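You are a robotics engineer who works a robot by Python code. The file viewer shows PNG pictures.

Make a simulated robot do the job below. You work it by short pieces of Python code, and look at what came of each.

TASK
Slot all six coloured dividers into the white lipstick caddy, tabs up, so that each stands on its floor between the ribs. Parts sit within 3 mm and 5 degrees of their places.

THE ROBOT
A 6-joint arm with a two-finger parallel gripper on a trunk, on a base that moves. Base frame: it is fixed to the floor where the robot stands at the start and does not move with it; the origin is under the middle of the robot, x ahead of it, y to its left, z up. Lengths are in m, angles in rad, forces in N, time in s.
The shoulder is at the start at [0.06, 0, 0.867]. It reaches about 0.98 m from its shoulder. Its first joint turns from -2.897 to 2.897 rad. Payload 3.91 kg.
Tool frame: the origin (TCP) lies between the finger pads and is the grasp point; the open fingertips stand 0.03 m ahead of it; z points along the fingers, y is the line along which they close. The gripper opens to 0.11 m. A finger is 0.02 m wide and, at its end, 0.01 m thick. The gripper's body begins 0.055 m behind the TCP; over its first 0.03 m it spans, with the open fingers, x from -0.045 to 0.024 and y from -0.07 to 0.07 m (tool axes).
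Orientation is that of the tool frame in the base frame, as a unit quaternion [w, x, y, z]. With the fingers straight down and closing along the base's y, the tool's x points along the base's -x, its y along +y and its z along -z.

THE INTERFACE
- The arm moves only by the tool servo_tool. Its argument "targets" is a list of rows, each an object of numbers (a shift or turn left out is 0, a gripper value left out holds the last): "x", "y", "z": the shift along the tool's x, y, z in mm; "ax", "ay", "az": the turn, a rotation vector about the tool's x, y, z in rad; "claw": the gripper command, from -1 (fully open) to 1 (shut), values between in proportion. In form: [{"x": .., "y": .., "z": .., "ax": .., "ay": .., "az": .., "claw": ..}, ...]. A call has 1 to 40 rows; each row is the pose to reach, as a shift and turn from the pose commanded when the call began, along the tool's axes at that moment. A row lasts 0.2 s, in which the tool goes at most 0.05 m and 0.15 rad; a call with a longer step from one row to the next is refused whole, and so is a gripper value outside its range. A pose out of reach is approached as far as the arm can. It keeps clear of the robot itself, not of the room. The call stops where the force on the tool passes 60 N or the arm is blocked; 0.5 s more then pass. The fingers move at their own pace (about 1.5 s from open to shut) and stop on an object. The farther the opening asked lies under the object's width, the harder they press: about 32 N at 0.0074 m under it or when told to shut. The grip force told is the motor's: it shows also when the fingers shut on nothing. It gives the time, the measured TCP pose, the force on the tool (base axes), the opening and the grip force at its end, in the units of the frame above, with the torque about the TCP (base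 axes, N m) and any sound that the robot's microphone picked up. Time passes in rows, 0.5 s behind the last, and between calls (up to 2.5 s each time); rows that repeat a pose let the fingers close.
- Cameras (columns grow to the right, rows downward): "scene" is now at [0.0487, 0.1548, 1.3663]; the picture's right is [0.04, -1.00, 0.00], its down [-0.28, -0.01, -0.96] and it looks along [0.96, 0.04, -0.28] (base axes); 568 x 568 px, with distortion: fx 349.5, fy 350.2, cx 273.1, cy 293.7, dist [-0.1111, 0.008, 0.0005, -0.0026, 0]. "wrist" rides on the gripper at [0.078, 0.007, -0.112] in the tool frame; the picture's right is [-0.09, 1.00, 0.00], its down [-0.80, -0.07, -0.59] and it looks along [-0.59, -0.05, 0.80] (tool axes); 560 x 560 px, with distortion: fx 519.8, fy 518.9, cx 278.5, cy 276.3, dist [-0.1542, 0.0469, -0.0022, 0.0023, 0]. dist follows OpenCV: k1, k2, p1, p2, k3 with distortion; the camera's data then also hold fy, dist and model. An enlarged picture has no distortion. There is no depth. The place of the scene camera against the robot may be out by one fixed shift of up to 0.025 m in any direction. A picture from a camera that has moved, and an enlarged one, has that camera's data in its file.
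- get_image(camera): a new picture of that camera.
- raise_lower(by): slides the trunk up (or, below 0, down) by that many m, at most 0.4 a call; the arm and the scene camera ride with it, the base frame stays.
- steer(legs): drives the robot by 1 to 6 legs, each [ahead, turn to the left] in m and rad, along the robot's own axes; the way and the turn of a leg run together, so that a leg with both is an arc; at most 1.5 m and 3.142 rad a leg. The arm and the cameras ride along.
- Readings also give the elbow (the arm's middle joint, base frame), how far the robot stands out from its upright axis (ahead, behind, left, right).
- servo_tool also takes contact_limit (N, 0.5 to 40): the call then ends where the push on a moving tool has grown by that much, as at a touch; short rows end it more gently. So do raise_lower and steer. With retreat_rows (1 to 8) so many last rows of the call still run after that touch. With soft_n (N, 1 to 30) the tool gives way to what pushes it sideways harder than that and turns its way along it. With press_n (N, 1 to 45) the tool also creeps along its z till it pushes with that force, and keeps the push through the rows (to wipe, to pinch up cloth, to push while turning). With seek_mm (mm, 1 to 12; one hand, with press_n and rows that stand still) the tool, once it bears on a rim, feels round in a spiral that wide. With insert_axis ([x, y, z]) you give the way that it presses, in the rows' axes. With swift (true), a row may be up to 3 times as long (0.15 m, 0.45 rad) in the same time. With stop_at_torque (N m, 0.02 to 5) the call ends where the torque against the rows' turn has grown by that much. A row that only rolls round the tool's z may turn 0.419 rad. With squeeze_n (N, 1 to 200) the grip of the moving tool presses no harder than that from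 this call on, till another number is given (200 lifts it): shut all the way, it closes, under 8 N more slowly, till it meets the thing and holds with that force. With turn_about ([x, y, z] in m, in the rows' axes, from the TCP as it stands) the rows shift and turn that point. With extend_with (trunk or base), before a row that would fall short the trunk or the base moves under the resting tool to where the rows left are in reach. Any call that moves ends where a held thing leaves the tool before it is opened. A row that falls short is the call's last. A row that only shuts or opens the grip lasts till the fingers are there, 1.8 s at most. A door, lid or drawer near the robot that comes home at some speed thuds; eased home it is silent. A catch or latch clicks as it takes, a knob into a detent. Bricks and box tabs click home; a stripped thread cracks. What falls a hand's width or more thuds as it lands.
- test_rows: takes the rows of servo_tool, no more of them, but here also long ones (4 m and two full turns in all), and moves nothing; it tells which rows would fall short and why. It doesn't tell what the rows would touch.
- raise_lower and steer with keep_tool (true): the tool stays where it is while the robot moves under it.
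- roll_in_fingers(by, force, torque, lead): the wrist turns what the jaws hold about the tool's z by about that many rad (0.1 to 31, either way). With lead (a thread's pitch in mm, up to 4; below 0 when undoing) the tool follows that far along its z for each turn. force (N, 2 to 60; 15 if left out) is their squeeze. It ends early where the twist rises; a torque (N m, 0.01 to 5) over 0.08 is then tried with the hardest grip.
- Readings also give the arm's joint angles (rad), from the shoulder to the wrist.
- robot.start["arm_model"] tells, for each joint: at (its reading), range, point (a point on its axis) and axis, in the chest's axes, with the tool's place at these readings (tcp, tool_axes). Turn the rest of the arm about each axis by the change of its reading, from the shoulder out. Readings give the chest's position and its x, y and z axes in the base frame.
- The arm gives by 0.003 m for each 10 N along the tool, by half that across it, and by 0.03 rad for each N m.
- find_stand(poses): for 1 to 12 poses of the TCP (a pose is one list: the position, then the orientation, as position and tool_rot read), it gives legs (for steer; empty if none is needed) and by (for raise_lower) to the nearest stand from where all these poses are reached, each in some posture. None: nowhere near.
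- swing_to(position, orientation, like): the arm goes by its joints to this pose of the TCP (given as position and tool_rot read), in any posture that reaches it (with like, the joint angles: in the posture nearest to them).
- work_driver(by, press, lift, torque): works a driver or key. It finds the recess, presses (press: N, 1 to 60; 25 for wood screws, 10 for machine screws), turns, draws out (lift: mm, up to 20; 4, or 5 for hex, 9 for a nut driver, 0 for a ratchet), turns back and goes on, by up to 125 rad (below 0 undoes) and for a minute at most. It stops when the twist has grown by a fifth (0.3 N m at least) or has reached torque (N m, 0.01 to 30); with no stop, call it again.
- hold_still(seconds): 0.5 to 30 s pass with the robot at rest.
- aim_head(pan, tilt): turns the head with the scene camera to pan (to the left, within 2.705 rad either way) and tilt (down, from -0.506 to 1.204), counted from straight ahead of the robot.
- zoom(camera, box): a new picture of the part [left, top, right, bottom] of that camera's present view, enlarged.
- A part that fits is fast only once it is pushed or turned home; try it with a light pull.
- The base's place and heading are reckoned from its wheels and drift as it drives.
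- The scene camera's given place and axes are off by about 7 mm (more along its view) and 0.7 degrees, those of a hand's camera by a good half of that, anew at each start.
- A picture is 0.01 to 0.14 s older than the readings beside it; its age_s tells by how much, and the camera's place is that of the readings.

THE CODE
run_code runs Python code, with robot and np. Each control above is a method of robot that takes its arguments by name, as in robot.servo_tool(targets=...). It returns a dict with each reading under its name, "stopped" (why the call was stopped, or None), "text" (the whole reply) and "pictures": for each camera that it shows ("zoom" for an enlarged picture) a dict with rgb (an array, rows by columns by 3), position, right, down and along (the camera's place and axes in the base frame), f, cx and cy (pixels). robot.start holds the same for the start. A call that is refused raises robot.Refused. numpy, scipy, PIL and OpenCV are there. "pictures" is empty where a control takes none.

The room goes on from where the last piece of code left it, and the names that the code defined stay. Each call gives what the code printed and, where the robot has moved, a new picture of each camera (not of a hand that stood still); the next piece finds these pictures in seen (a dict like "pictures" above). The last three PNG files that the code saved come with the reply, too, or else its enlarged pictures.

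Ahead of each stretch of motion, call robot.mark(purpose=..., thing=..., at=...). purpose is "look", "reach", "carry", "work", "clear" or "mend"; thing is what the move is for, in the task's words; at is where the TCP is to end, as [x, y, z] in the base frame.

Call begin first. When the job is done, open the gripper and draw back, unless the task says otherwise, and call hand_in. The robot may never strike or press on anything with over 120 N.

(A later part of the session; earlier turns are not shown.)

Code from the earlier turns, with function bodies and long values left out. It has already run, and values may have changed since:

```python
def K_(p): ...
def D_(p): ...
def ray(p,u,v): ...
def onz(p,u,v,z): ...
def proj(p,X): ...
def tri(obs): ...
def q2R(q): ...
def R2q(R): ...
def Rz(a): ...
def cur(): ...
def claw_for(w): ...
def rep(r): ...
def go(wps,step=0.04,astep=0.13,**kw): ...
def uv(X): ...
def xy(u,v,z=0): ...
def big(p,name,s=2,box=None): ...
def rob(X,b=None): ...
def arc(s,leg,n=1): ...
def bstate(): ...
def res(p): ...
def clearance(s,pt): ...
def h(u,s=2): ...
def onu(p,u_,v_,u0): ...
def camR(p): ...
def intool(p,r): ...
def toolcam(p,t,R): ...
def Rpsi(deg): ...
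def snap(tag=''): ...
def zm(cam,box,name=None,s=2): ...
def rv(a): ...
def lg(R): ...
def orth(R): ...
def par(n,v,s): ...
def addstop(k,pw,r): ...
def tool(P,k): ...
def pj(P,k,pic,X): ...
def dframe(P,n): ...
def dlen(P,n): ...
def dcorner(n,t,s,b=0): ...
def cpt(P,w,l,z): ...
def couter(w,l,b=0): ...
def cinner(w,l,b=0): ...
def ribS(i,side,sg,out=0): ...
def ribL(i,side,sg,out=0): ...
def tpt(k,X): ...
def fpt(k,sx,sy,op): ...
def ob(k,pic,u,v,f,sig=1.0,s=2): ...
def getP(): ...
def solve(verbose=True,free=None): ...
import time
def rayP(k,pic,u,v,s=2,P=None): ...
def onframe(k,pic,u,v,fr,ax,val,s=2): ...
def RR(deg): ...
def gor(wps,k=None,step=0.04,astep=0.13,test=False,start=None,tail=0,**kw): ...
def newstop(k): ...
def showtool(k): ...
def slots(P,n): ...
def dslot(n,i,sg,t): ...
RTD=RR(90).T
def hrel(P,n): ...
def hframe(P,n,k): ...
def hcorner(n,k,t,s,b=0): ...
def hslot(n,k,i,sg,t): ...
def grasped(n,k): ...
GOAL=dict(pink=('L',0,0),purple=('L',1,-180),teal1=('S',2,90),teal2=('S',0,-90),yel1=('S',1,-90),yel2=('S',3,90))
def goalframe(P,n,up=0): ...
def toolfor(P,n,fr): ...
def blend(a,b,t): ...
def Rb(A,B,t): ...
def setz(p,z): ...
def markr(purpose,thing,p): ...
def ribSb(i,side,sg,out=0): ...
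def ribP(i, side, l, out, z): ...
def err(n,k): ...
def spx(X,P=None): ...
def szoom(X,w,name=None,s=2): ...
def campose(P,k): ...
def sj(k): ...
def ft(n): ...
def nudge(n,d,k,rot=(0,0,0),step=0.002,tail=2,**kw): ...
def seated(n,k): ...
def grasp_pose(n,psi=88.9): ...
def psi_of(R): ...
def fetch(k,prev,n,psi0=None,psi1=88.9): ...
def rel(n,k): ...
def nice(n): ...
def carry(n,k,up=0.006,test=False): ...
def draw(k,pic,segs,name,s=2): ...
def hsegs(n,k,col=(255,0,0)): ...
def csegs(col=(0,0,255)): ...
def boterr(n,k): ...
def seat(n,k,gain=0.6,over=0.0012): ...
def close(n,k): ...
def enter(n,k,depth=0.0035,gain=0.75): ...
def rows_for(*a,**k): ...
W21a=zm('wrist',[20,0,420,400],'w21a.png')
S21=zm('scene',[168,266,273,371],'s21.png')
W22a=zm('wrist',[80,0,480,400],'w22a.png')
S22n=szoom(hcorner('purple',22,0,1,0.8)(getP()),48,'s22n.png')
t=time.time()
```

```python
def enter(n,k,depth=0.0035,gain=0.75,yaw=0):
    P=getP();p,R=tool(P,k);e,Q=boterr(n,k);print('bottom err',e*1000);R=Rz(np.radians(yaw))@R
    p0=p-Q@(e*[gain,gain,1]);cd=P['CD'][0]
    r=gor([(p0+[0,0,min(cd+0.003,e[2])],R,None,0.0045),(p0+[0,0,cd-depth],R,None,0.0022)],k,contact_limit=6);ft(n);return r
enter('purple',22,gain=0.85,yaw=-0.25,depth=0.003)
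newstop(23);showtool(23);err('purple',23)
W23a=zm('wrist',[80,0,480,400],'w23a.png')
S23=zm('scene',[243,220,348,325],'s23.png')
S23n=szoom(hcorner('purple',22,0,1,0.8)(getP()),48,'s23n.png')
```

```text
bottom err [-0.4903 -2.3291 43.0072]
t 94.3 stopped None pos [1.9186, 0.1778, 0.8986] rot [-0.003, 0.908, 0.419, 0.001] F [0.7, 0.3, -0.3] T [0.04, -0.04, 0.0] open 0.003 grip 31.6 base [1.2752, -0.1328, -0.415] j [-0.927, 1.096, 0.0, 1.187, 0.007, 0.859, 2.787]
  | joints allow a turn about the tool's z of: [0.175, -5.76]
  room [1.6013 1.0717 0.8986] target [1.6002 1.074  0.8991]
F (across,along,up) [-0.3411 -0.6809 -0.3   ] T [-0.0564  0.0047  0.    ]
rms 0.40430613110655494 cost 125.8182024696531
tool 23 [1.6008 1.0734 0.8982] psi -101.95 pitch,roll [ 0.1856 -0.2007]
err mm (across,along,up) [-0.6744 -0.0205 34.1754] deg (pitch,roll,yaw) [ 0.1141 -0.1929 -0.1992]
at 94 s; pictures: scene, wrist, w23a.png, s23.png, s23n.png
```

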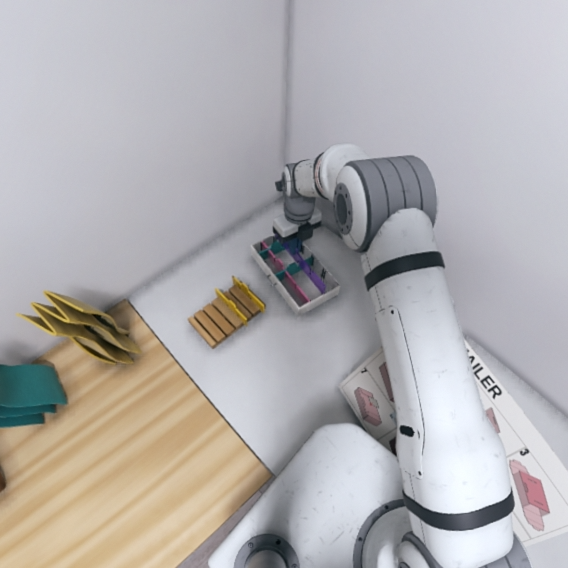

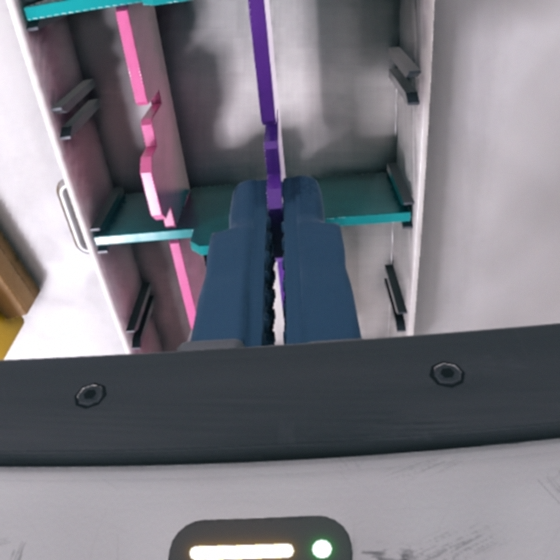

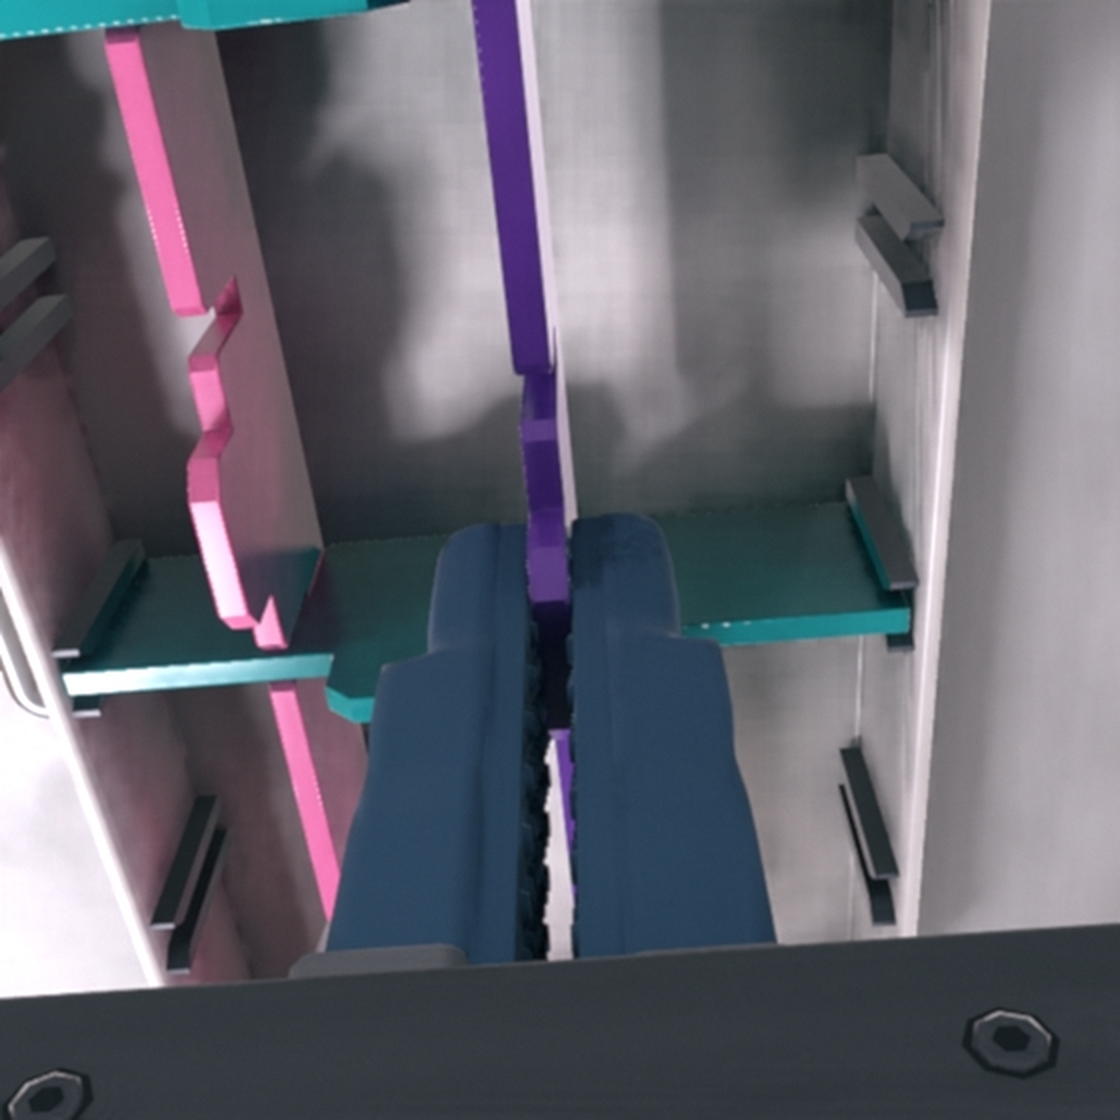

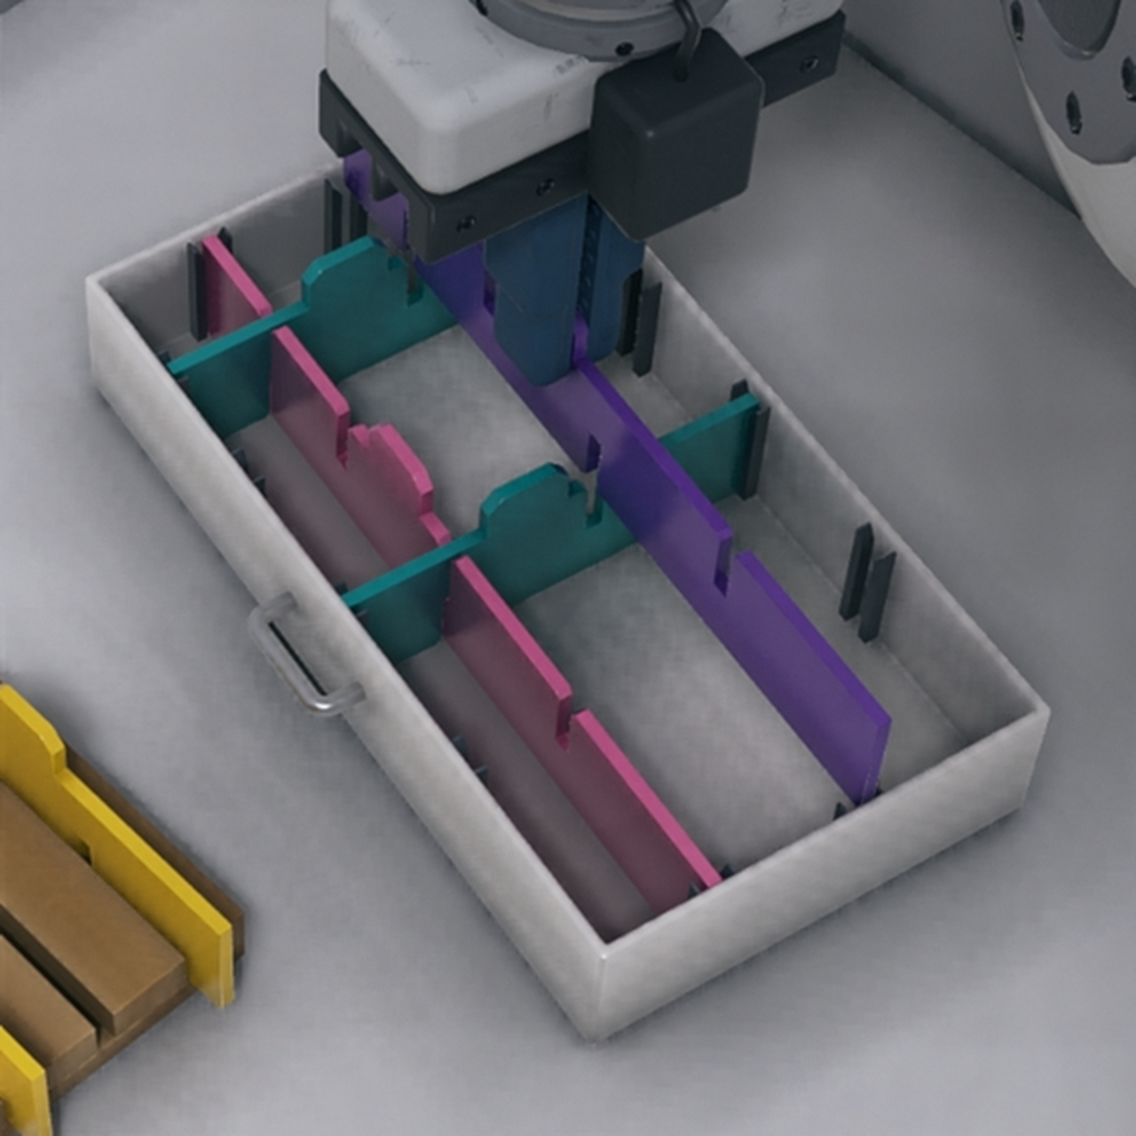

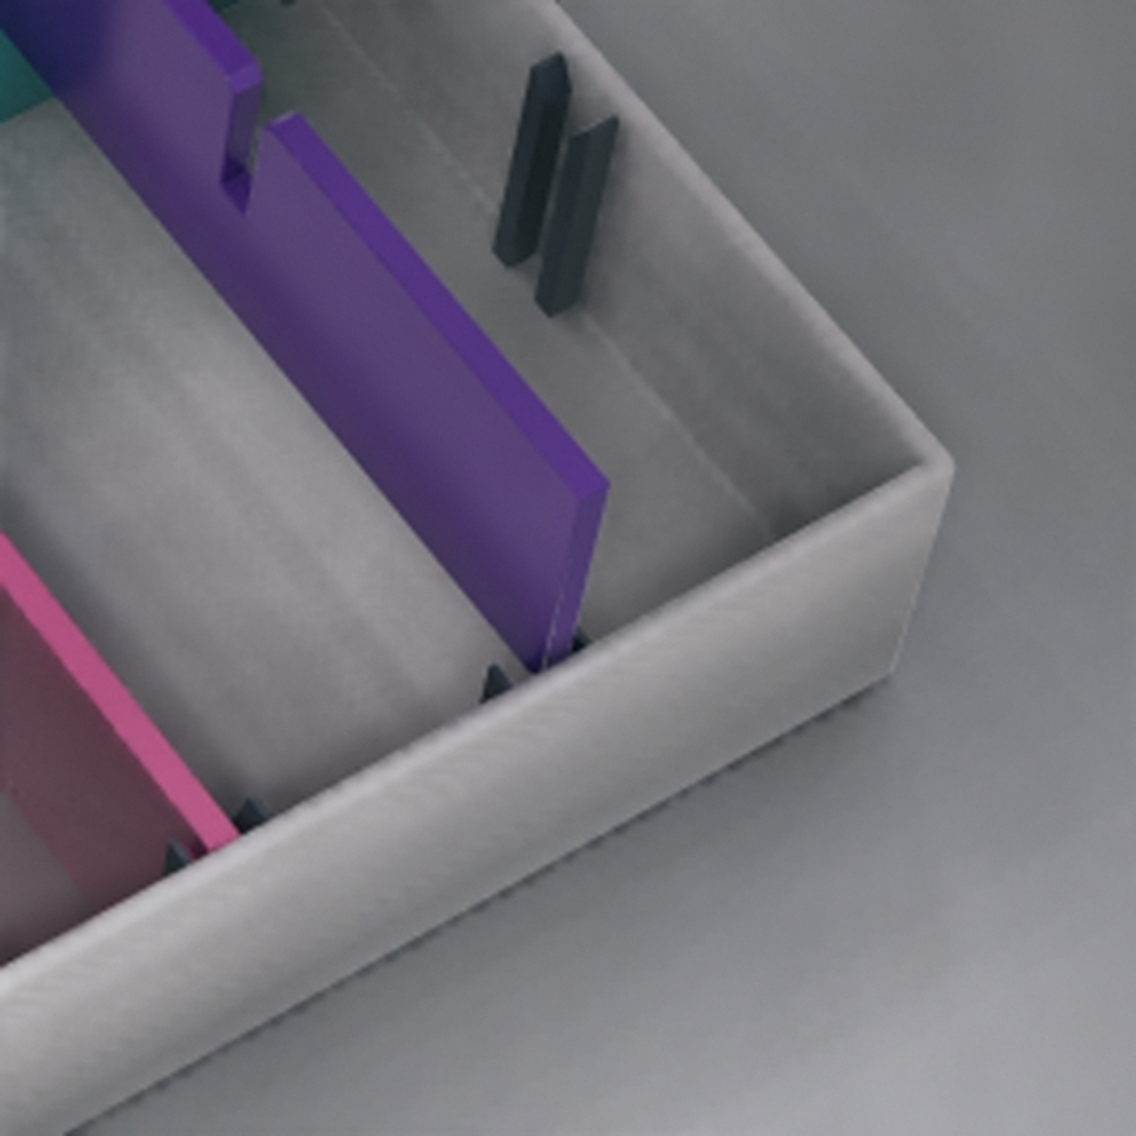

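```python
for (u,v),f in [((944,221),ribS(1,1,1)),((937,314),ribS(1,1,-1)),((906,317),ribS(1,1,-1,1)),((918,583),ribS(2,1,1)),((913,648),ribS(2,1,-1)),((898,874),ribS(3,1,1)),((895,923),ribS(3,1,-1)),((53,654),ribS(2,-1,1)),((101,714),ribS(2,-1,-1,1)),((151,924),ribS(3,-1,1)),((167,973),ribS(3,-1,-1))]: ob(23,W23a,u,v,f,1.5)
for (u,v),f in [((581,499),hcorner('purple',23,1,1)),((610,483),hcorner('purple',23,-1,1)),((493,664),ribL(1,-1,-1,1)),((173,840),ribL(0,-1,-1,1)),((254,796),ribL(0,-1,1,1)),((564,51),ribS(3,1,1)),((619,114),ribS(3,1,-1))]: ob(sj(23),S23n,u,v,f,2.0)
solve(False,['k23','jS23']);err('purple',23)
seat('purple',23,over=0.0015,gain=0.7)
newstop(24);showtool(24);err('purple',24)
S24=zm('scene',[243,220,348,325],'s24.png')
```

```text
rms 0.4002157246572111 cost 127.54500412402768
err mm (across,along,up) [-0.9253 -0.0175 34.3005] deg (pitch,roll,yaw) [ 0.1204 -0.1831 -0.168 ]
bottom err [-0.8158  0.0542 32.97  ]
t 97.1 stopped None pos [1.9174, 0.1787, 0.8659] rot [-0.002, 0.908, 0.418, 0.002] F [0.6, -1.9, 2.5] T [0.02, -0.02, 0.02] open 0.003 grip 32.0 base [1.2753, -0.1328, -0.415] j [-0.93, 1.152, 0.0, 1.169, 0.005, 0.817, 2.791]
  | mean force: [-0.48, -1.42, 2.4]
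  | joints allow a turn about the tool's z of: [0.175, -5.76]
  room [1.5998 1.0719 0.8659] target [1.6005 1.0735 0.8638]
F (across,along,up) [-0.5498  1.3945  2.4   ] T [-0.0282  0.0024  0.02  ]
rms 0.4002157246572111 cost 133.1761944246627
tool 24 [1.5994 1.0738 0.8656] psi -102.02 pitch,roll [ 0.2704 -0.0769]
err mm (across,along,up) [ 0.7942 -0.1081  1.6063] deg (pitch,roll,yaw) [ 0.0296 -0.0689 -0.267 ]
at 97 s; pictures: scene, wrist, s24.png
```

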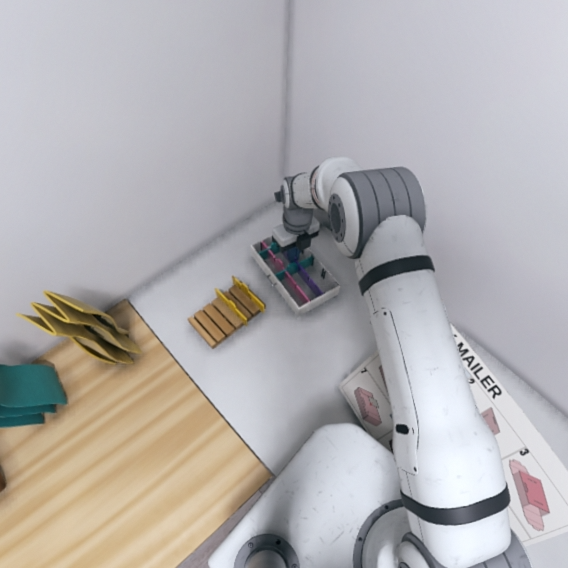

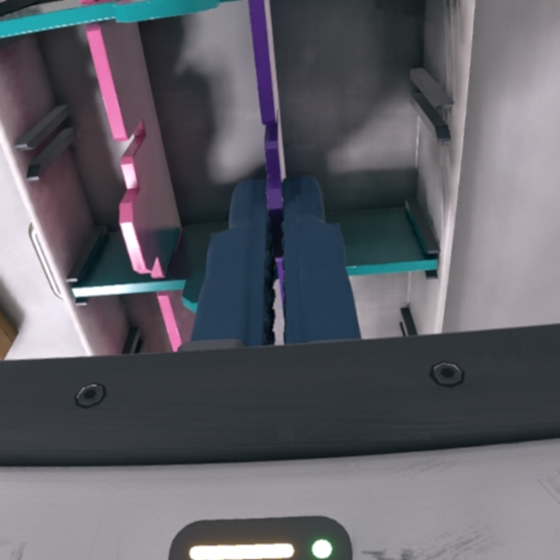

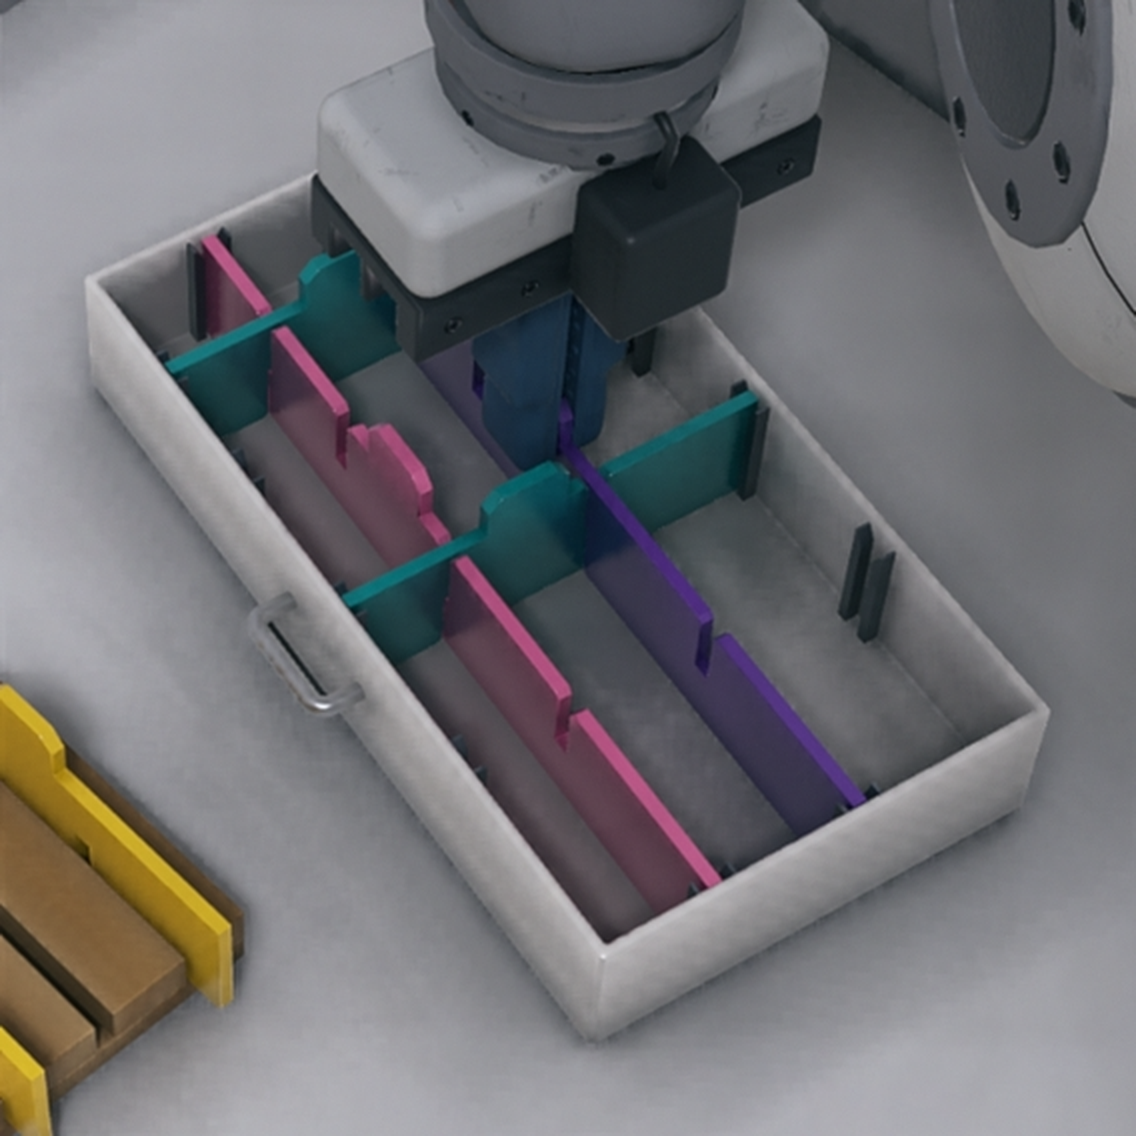

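```python
FLIP={'yel2'}
def hrel(P,n):
    x=P['h_'+n];R=(RR(-90).T if n in FLIP else RTD)@rv(x[3:]);return -R@x[:3],R
def fetch(k,prev,n,psi1=88.9,test=False):
    P=getP();p0,R=tool(P,k);g,G=grasp_pose(n,psi1);a0=psi_of(R);c=claw_for(0.018)
    w1=[(p0+[0,0,0.001],R,c),(p0+[0,0,0.001],R,c),(p0+[0,0,0.004],R),(setz(p0,0.90),R,None,0.018)]
    p=setz(p0,0.90)
    wps=[(setz(blend(p,g,0.06),0.92),RR(blend(a0,psi1,0.05))),(setz(blend(p,g,0.5),0.93),RR(blend(a0,psi1,0.5))),(setz(blend(p,g,0.93),0.918),RR(blend(a0,psi1,0.97))),(setz(g,0.90),G),(g+[0,0,0.001],G,None,0.016)]
    if test: gor(w1+wps,k,astep=0.145,test=True);return
    markr('clear',prev,p);gor(w1,k)
    markr('reach',nice(n),g);gor(wps,start=(p,R),astep=0.145)
fetch(24,'purple divider','yel2',-91.1,test=True)
fetch(24,'purple divider','yel2',-91.1)
newstop(25);showtool(25);rel('yel2',25)
W25a=zm('wrist',[20,0,420,400],'w25a.png')
S25=zm('scene',[168,266,273,371],'s25.png')
```

```text
13 every row is in reach
t 98.5 stopped None pos [1.918, 0.1761, 0.8981] rot [-0.002, 0.908, 0.418, 0.002] F [0.4, -0.5, -0.3] T [0.0, 0.01, 0.03] open 0.0179 grip 0.1 base [1.2752, -0.1328, -0.415] j [-0.927, 1.091, 0.0, 1.196, 0.005, 0.85, 2.787]
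  | joints allow a turn about the tool's z of: [0.175, -5.76]
  room [1.6015 1.07   0.8981] target [1.5994 1.0738 0.9   ]
t 100.6 stopped None pos [1.785, 0.2687, 0.8664] rot [0.0, 0.864, 0.504, 0.001] F [0.0, -0.4, 0.0] T [0.0, 0.0, 0.01] open 0.0179 grip 0.1 base [1.2752, -0.1327, -0.415] j [-1.161, 1.031, 0.0, 1.442, 0.0, 0.667, 2.834]
  | joints allow a turn about the tool's z of: [0.175, -5.76]
  room [1.4405 1.0879 0.8664] target [1.4397 1.0872 0.8688]
rms 0.4002157246572111 cost 134.178772457609
tool 25 [1.4402 1.0874 0.8665] psi -91.04 pitch,roll [0.0981 0.0398]
TCP in divider [ 0.4301  9.0265 23.2634]
at 101 s; pictures: scene, wrist, w25a.png, s25.png
```

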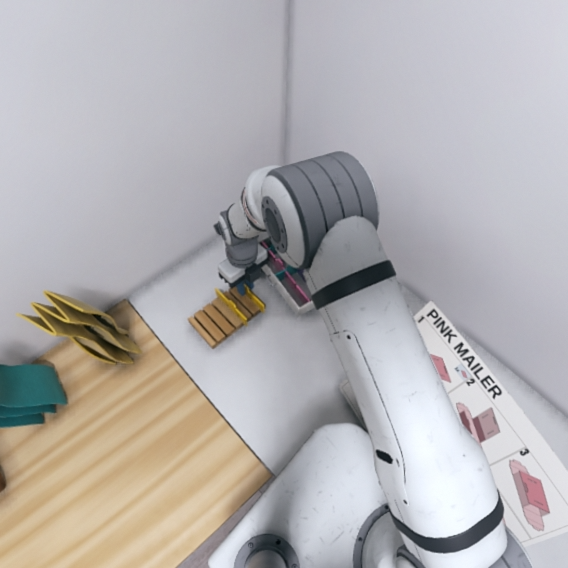

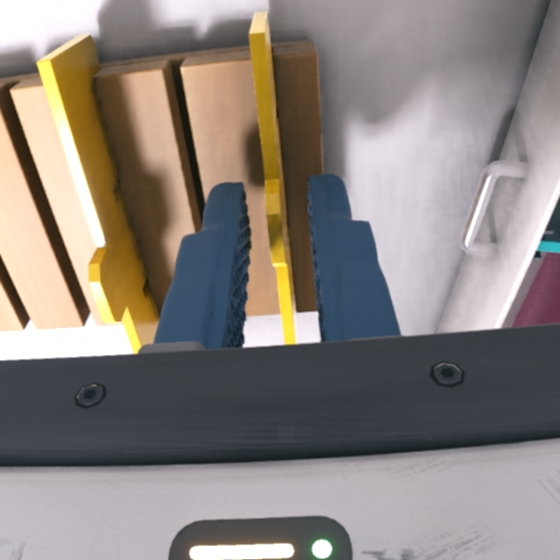

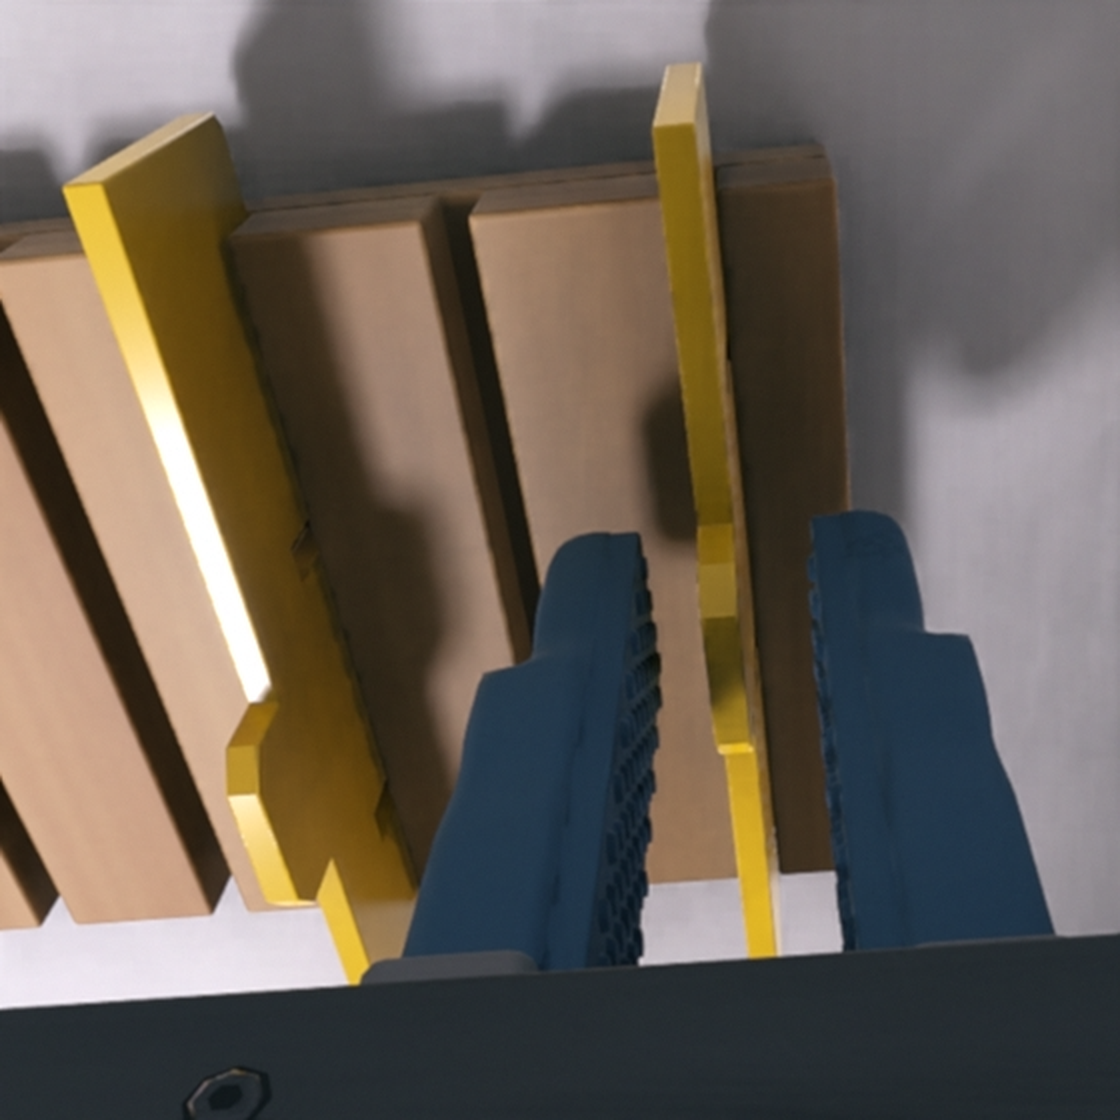

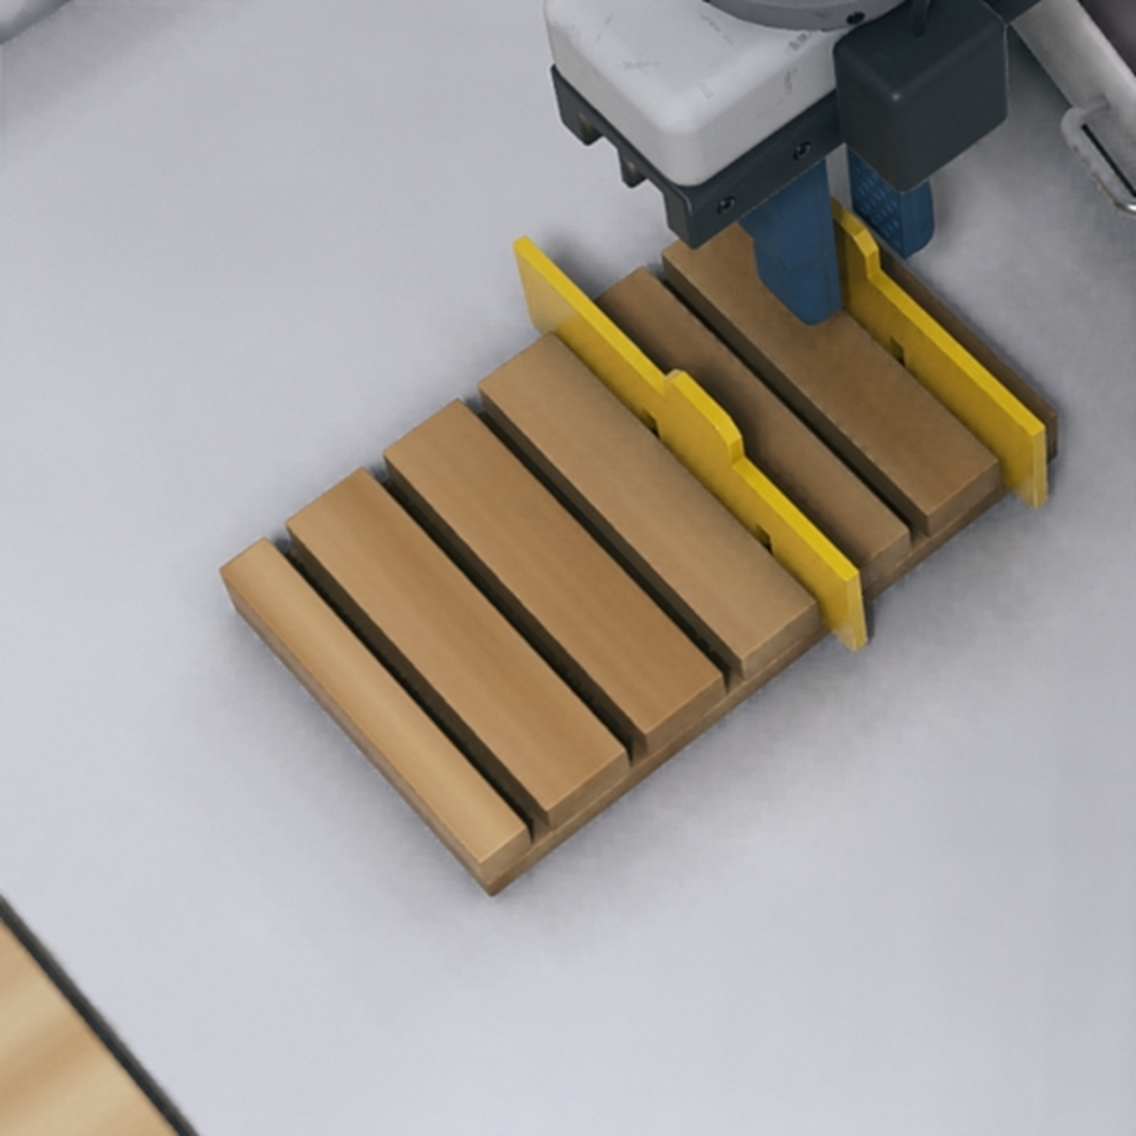

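```python
for (u,v),f in [((652,126),dcorner('yel2',-1,1)),((695,123),dcorner('yel2',1,1)),((62,188),dcorner('yel1',-1,1)),((103,184),dcorner('yel1',1,1))]: ob(25,W25a,u,v,f,1.2)
ob(sj(25),S25,842,310,fpt(25,-1,-1,0.0179),1.5);ob(sj(25),S25,844,582,dcorner('yel1',-1,-1));ob(sj(25),S25,1032,434,dcorner('yel2',-1,-1))
solve(False,['k25','jS25']);showtool(25)
def close(n,k):
    P=getP();p,R=tool(P,k);x=rel(n,k);g=p-dframe(P,n)[1]@[0.8*x[0],0,max(0,x[2]-0.026)]
    if abs(x[0])>0.0007 or x[2]>0.028: gor([(g,R,None),(g,R,1.0)],k)
    else: gor([(p,R,1.0)],k)
close('yel2',25)
newstop(26);showtool(26)
W26a=zm('wrist',[20,0,420,400],'w26a.png')
```

```text
rms 0.40356896651047874 cost 138.5641207532596
tool 25 [1.4404 1.0866 0.8666] psi -91.05 pitch,roll [0.0543 0.0522]
TCP in divider [ 0.6455  8.1671 23.3663]
t 101.3 stopped None pos [1.7844, 0.2674, 0.8684] rot [0.0, 0.864, 0.504, 0.001] F [-0.5, -0.7, 2.5] T [0.02, 0.04, -0.02] open 0.003 grip 32.2 base [1.2752, -0.1327, -0.415] j [-1.161, 1.031, 0.0, 1.442, 0.0, 0.667, 2.834]
  | mean force: [-0.16, 0.16, 0.71]
  | joints allow a turn about the tool's z of: [0.175, -5.76]
  room [1.4406 1.0864 0.8684] target [1.4404 1.0866 0.8666]
rms 0.40356896651047874 cost 142.0957669258605
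tool 26 [1.4397 1.0874 0.8685] psi -90.96 pitch,roll [0.0559 0.0679]
at 101 s; pictures: scene, wrist, w26a.png
```

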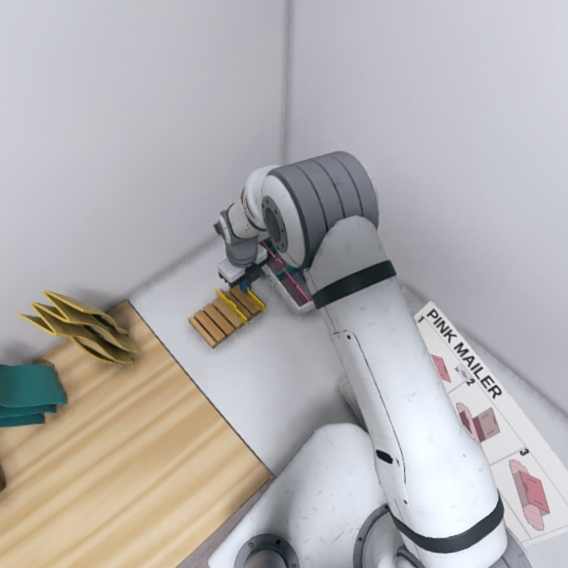

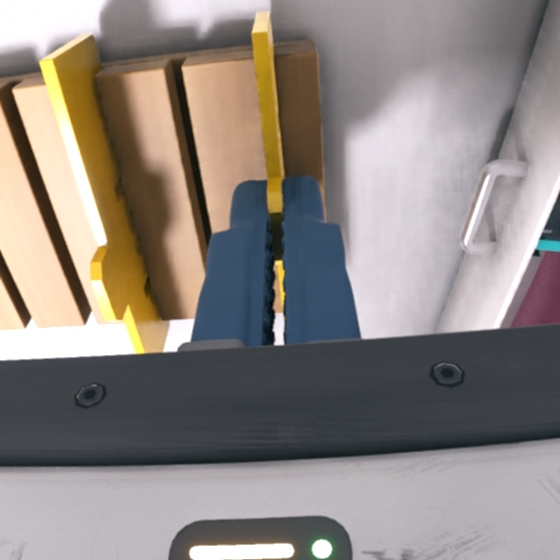

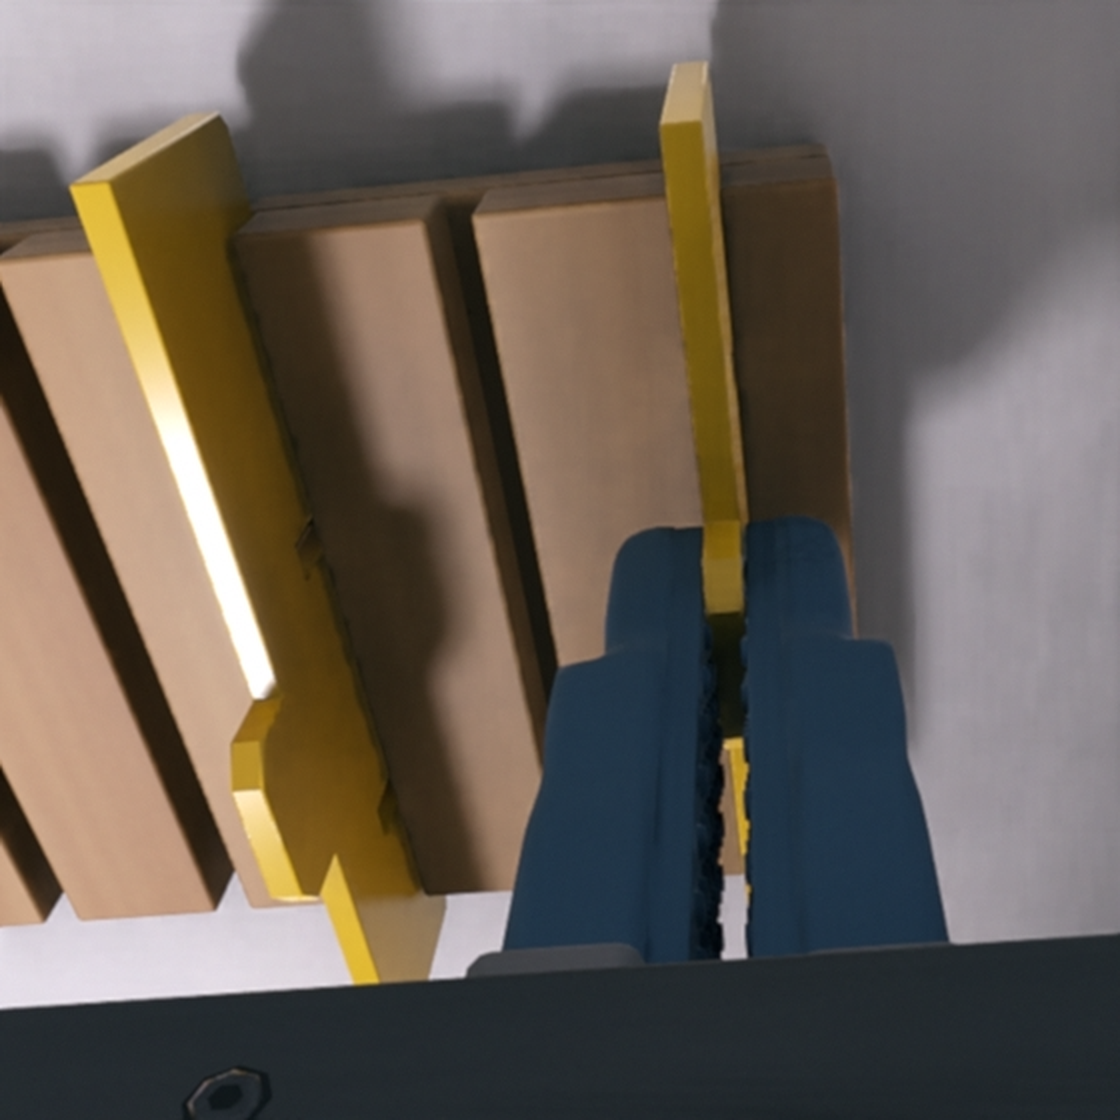

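```python
grasped('yel2',26)
for (u,v),f in [((659,124),hcorner('yel2',26,-1,1)),((701,121),hcorner('yel2',26,1,1)),((69,186),dcorner('yel1',-1,1)),((109,182),dcorner('yel1',1,1)),((674,64),hcorner('yel2',26,-1,1,1)),((708,61),hcorner('yel2',26,1,1,1))]: ob(26,W26a,u,v,f,1.2)
solve(['h_yel2'],['k25','k26','jS25','h_yel2','d_yel2']);showtool(26)
def carry(n,k,up=0.006,test=False):
    P=getP();p,R=tool(P,k);ph,Rh=toolfor(P,n,goalframe(P,n,P['CD'][0]+P['dz'][0]+up))
    dpsi=np.degrees(P['C'][3])+GOAL[n][2]+(-90 if n in FLIP else 90)-psi_of(R)
    def Rm(t): return Rz(np.radians(dpsi*(t-1)))@Rh
    wps=[(setz(p,0.884),R),(setz(p,0.905),R),(setz(blend(p,ph,0.02),0.93),Rm(0.01)),(setz(blend(p,ph,0.12),0.945),Rm(0.1)),(setz(blend(p,ph,0.5),0.948),Rm(0.5)),(setz(blend(p,ph,0.87),0.945),Rm(0.9)),(setz(blend(p,ph,0.985),0.934),Rm(1.0)),(setz(ph,0.921),Rh),(ph,Rh,None,0.007)]
    if test: print('turn',dpsi,ph);gor(wps,k,astep=0.147,test=True);return
    markr('carry',nice(n),toolfor(P,n,goalframe(P,n,P['dz'][0]))[0])
    gor(wps,k,astep=0.147)
carry('yel2',26,test=True)
carry('yel2',26)
newstop(27);showtool(27);err('yel2',27)
W27a=zm('wrist',[100,0,500,400],'w27a.png')
S27n=szoom(hcorner('yel2',27,0,0,0.9)(getP()),56,'s27n.png')
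```

```text
h_yel2 [ 0.0001  0.0083  0.0251 -0.0007 -0.0011 -0.0001] +- [0.0002 0.0001 0.0004 0.0016 0.0033 0.0026]
rms 0.40372515524509106 cost 145.16208860430234
tool 26 [1.4404 1.0868 0.8683] psi -90.98 pitch,roll [0.037  0.1034]
turn 79.28227909324653 [1.5647 1.004  0.9086]
16 every row is in reach
t 105.0 stopped None pos [1.8537, 0.1345, 0.9071] rot [-0.004, 0.345, 0.939, -0.001] F [0.1, 0.4, -0.6] T [-0.02, 0.03, -0.02] open 0.0028 grip 32.0 base [1.2753, -0.1328, -0.415] j [-0.918, 0.922, 0.0, 1.548, 0.007, 0.677, 1.204]
  | joints allow a turn about the tool's z of: [1.745, -4.189]
  room [1.5649 1.0027 0.9071] target [1.5647 1.004  0.9086]
rms 0.40372515524509106 cost 146.49960533451355
tool 27 [1.5648 1.0029 0.9065] psi -11.91 pitch,roll [ 0.3352 -0.2335]
err mm (across,along,up) [-1.1467 -0.1765 41.9603] deg (pitch,roll,yaw) [ 0.2969  0.168  -0.2249]
at 105 s; pictures: scene, wrist, w27a.png, s27n.png
```

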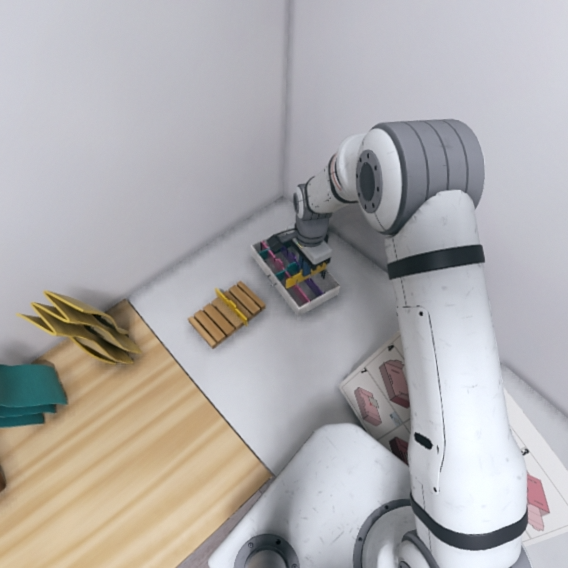

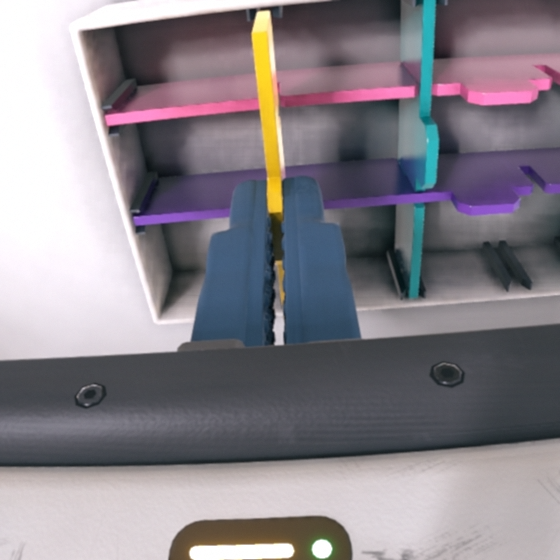

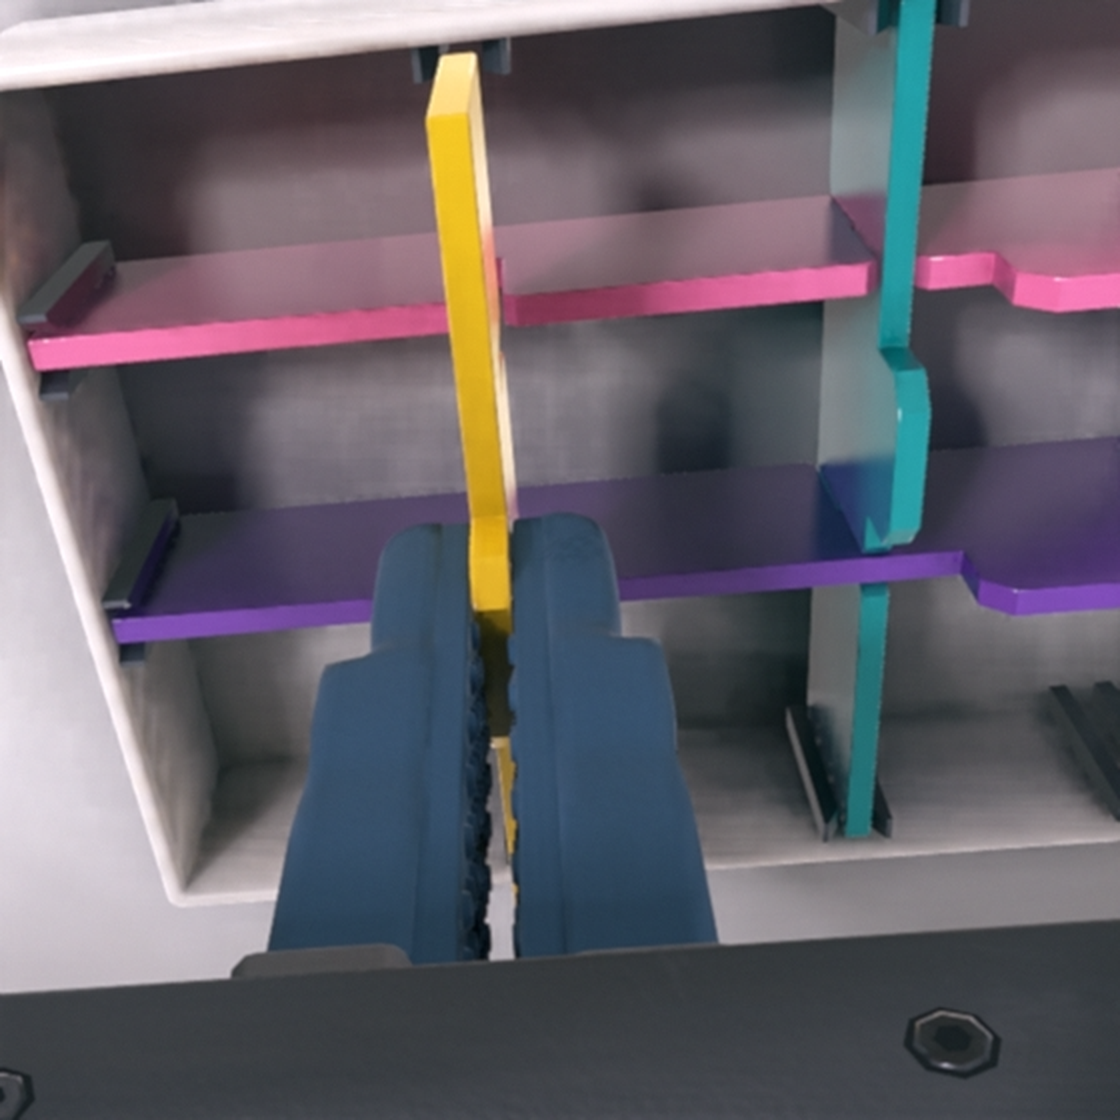

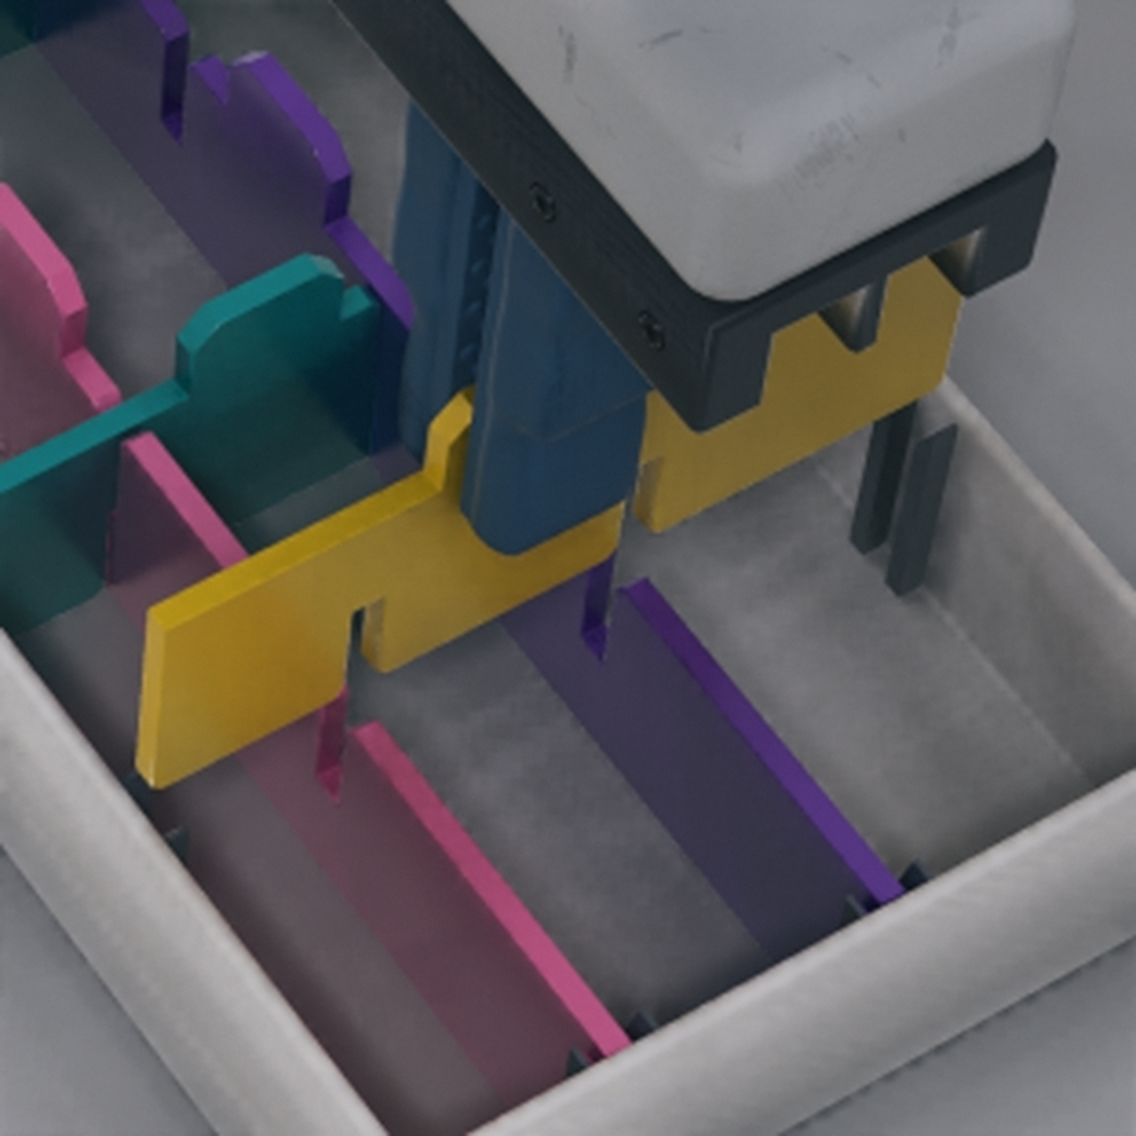

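```python
for (u,v),f in [((414,83),ribS(3,-1,-1,1)),((511,73),ribS(3,-1,1,1)),((872,34),ribS(2,-1,-1,1)),((969,24),ribS(2,-1,1,1)),((822,841),ribS(2,1,-1)),((891,836),ribS(2,1,1)),((41,403),ribL(0,-1,1)),((70,400),ribL(0,-1,1,1)),((105,605),ribL(1,-1,-1)),((130,602),ribL(1,-1,-1,1)),((120,662),ribL(1,-1,1)),((144,659),ribL(1,-1,1,1)),((786,708),ribP(2,1,-2,1,1)),((1049,688),ribP(1,1,-2,1,1)),((426,118),hcorner('yel2',27,-1,1)),((468,115),hcorner('yel2',27,1,1))]: ob(27,W27a,u,v,f,1.5)
for (u,v),f in [((147,608),hcorner('yel2',27,1,1)),((163,630),hcorner('yel2',27,-1,1)),((958,423),ribS(3,1,-1)),((188,826),ribS(3,-1,-1,1)),((573,1047),ribL(0,-1,-1,1)),((644,1009),ribL(0,-1,1,1)),((849,896),ribL(1,-1,-1,1)),((918,858),ribL(1,-1,1,1))]: ob(sj(27),S27n,u,v,f,2.0)
solve(False,['k27','jS27','h_yel2']);showtool(27);err('yel2',27);print(boterr('yel2',27)[0]*1000)
```

```text
rms 0.4200641171742428 cost 158.96743352466956
tool 27 [1.5647 1.0037 0.9071] psi -11.88 pitch,roll [ 0.3515 -0.1867]
err mm (across,along,up) [-0.3609  0.0578 42.6003] deg (pitch,roll,yaw) [ 0.3182  0.1256 -0.2015]
[-0.4356  0.248  41.2702]
at 105 s; pictures: none, as the robot has not moved
```

```python
def insert(n,k,gain=0.7,over=0.0015):
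    P=getP();p,R=tool(P,k);e,Q=boterr(n,k);print('bottom err',e*1000)
    p0=p-Q@(e*[gain,gain,1]);cd=P['CD'][0]
    r=gor([(p0+[0,0,cd+0.002],R,None,0.0045),(p0+[0,0,cd-0.004],R,None,0.0021),(p0+[0,0,cd-0.007],R,None,0.0031),(p0+[0,0,0.003],R,None,0.0045),(p0-[0,0,over],R,None,0.0023)],k,tail=2,contact_limit=7);ft(n);return r
insert('yel2',27)
newstop(28);showtool(28);err('yel2',28)
S28n=szoom(hcorner('yel2',27,0,0,0.9)(getP()),60,'s28n.png')
```

```text
bottom err [-0.4356  0.248  41.2702]
t 108.1 stopped None pos [1.8551, 0.1354, 0.8649] rot [-0.001, 0.345, 0.939, -0.001] F [-1.7, -0.4, 3.2] T [-0.14, -0.05, 0.0] open 0.0028 grip 32.0 base [1.2752, -0.1328, -0.415] j [-0.918, 1.002, 0.0, 1.524, 0.002, 0.621, 1.21]
  | mean force: [-0.77, -0.97, 3.05]
  | joints allow a turn about the tool's z of: [1.745, -4.189]
  room [1.5657 1.0042 0.8649] target [1.565  1.004  0.8643]
F (across,along,up) [-1.2379 -0.0379  3.05  ] T [-0.1285  0.0747  0.    ]
rms 0.4200641171742428 cost 162.1214722068546
tool 28 [1.5654 1.0052 0.8645] psi -11.78 pitch,roll [ 0.051  -0.2124]
err mm (across,along,up) [ 1.2065 -0.4078  0.0678] deg (pitch,roll,yaw) [ 0.0176  0.1518 -0.1008]
at 108 s; pictures: scene, wrist, s28n.png
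```

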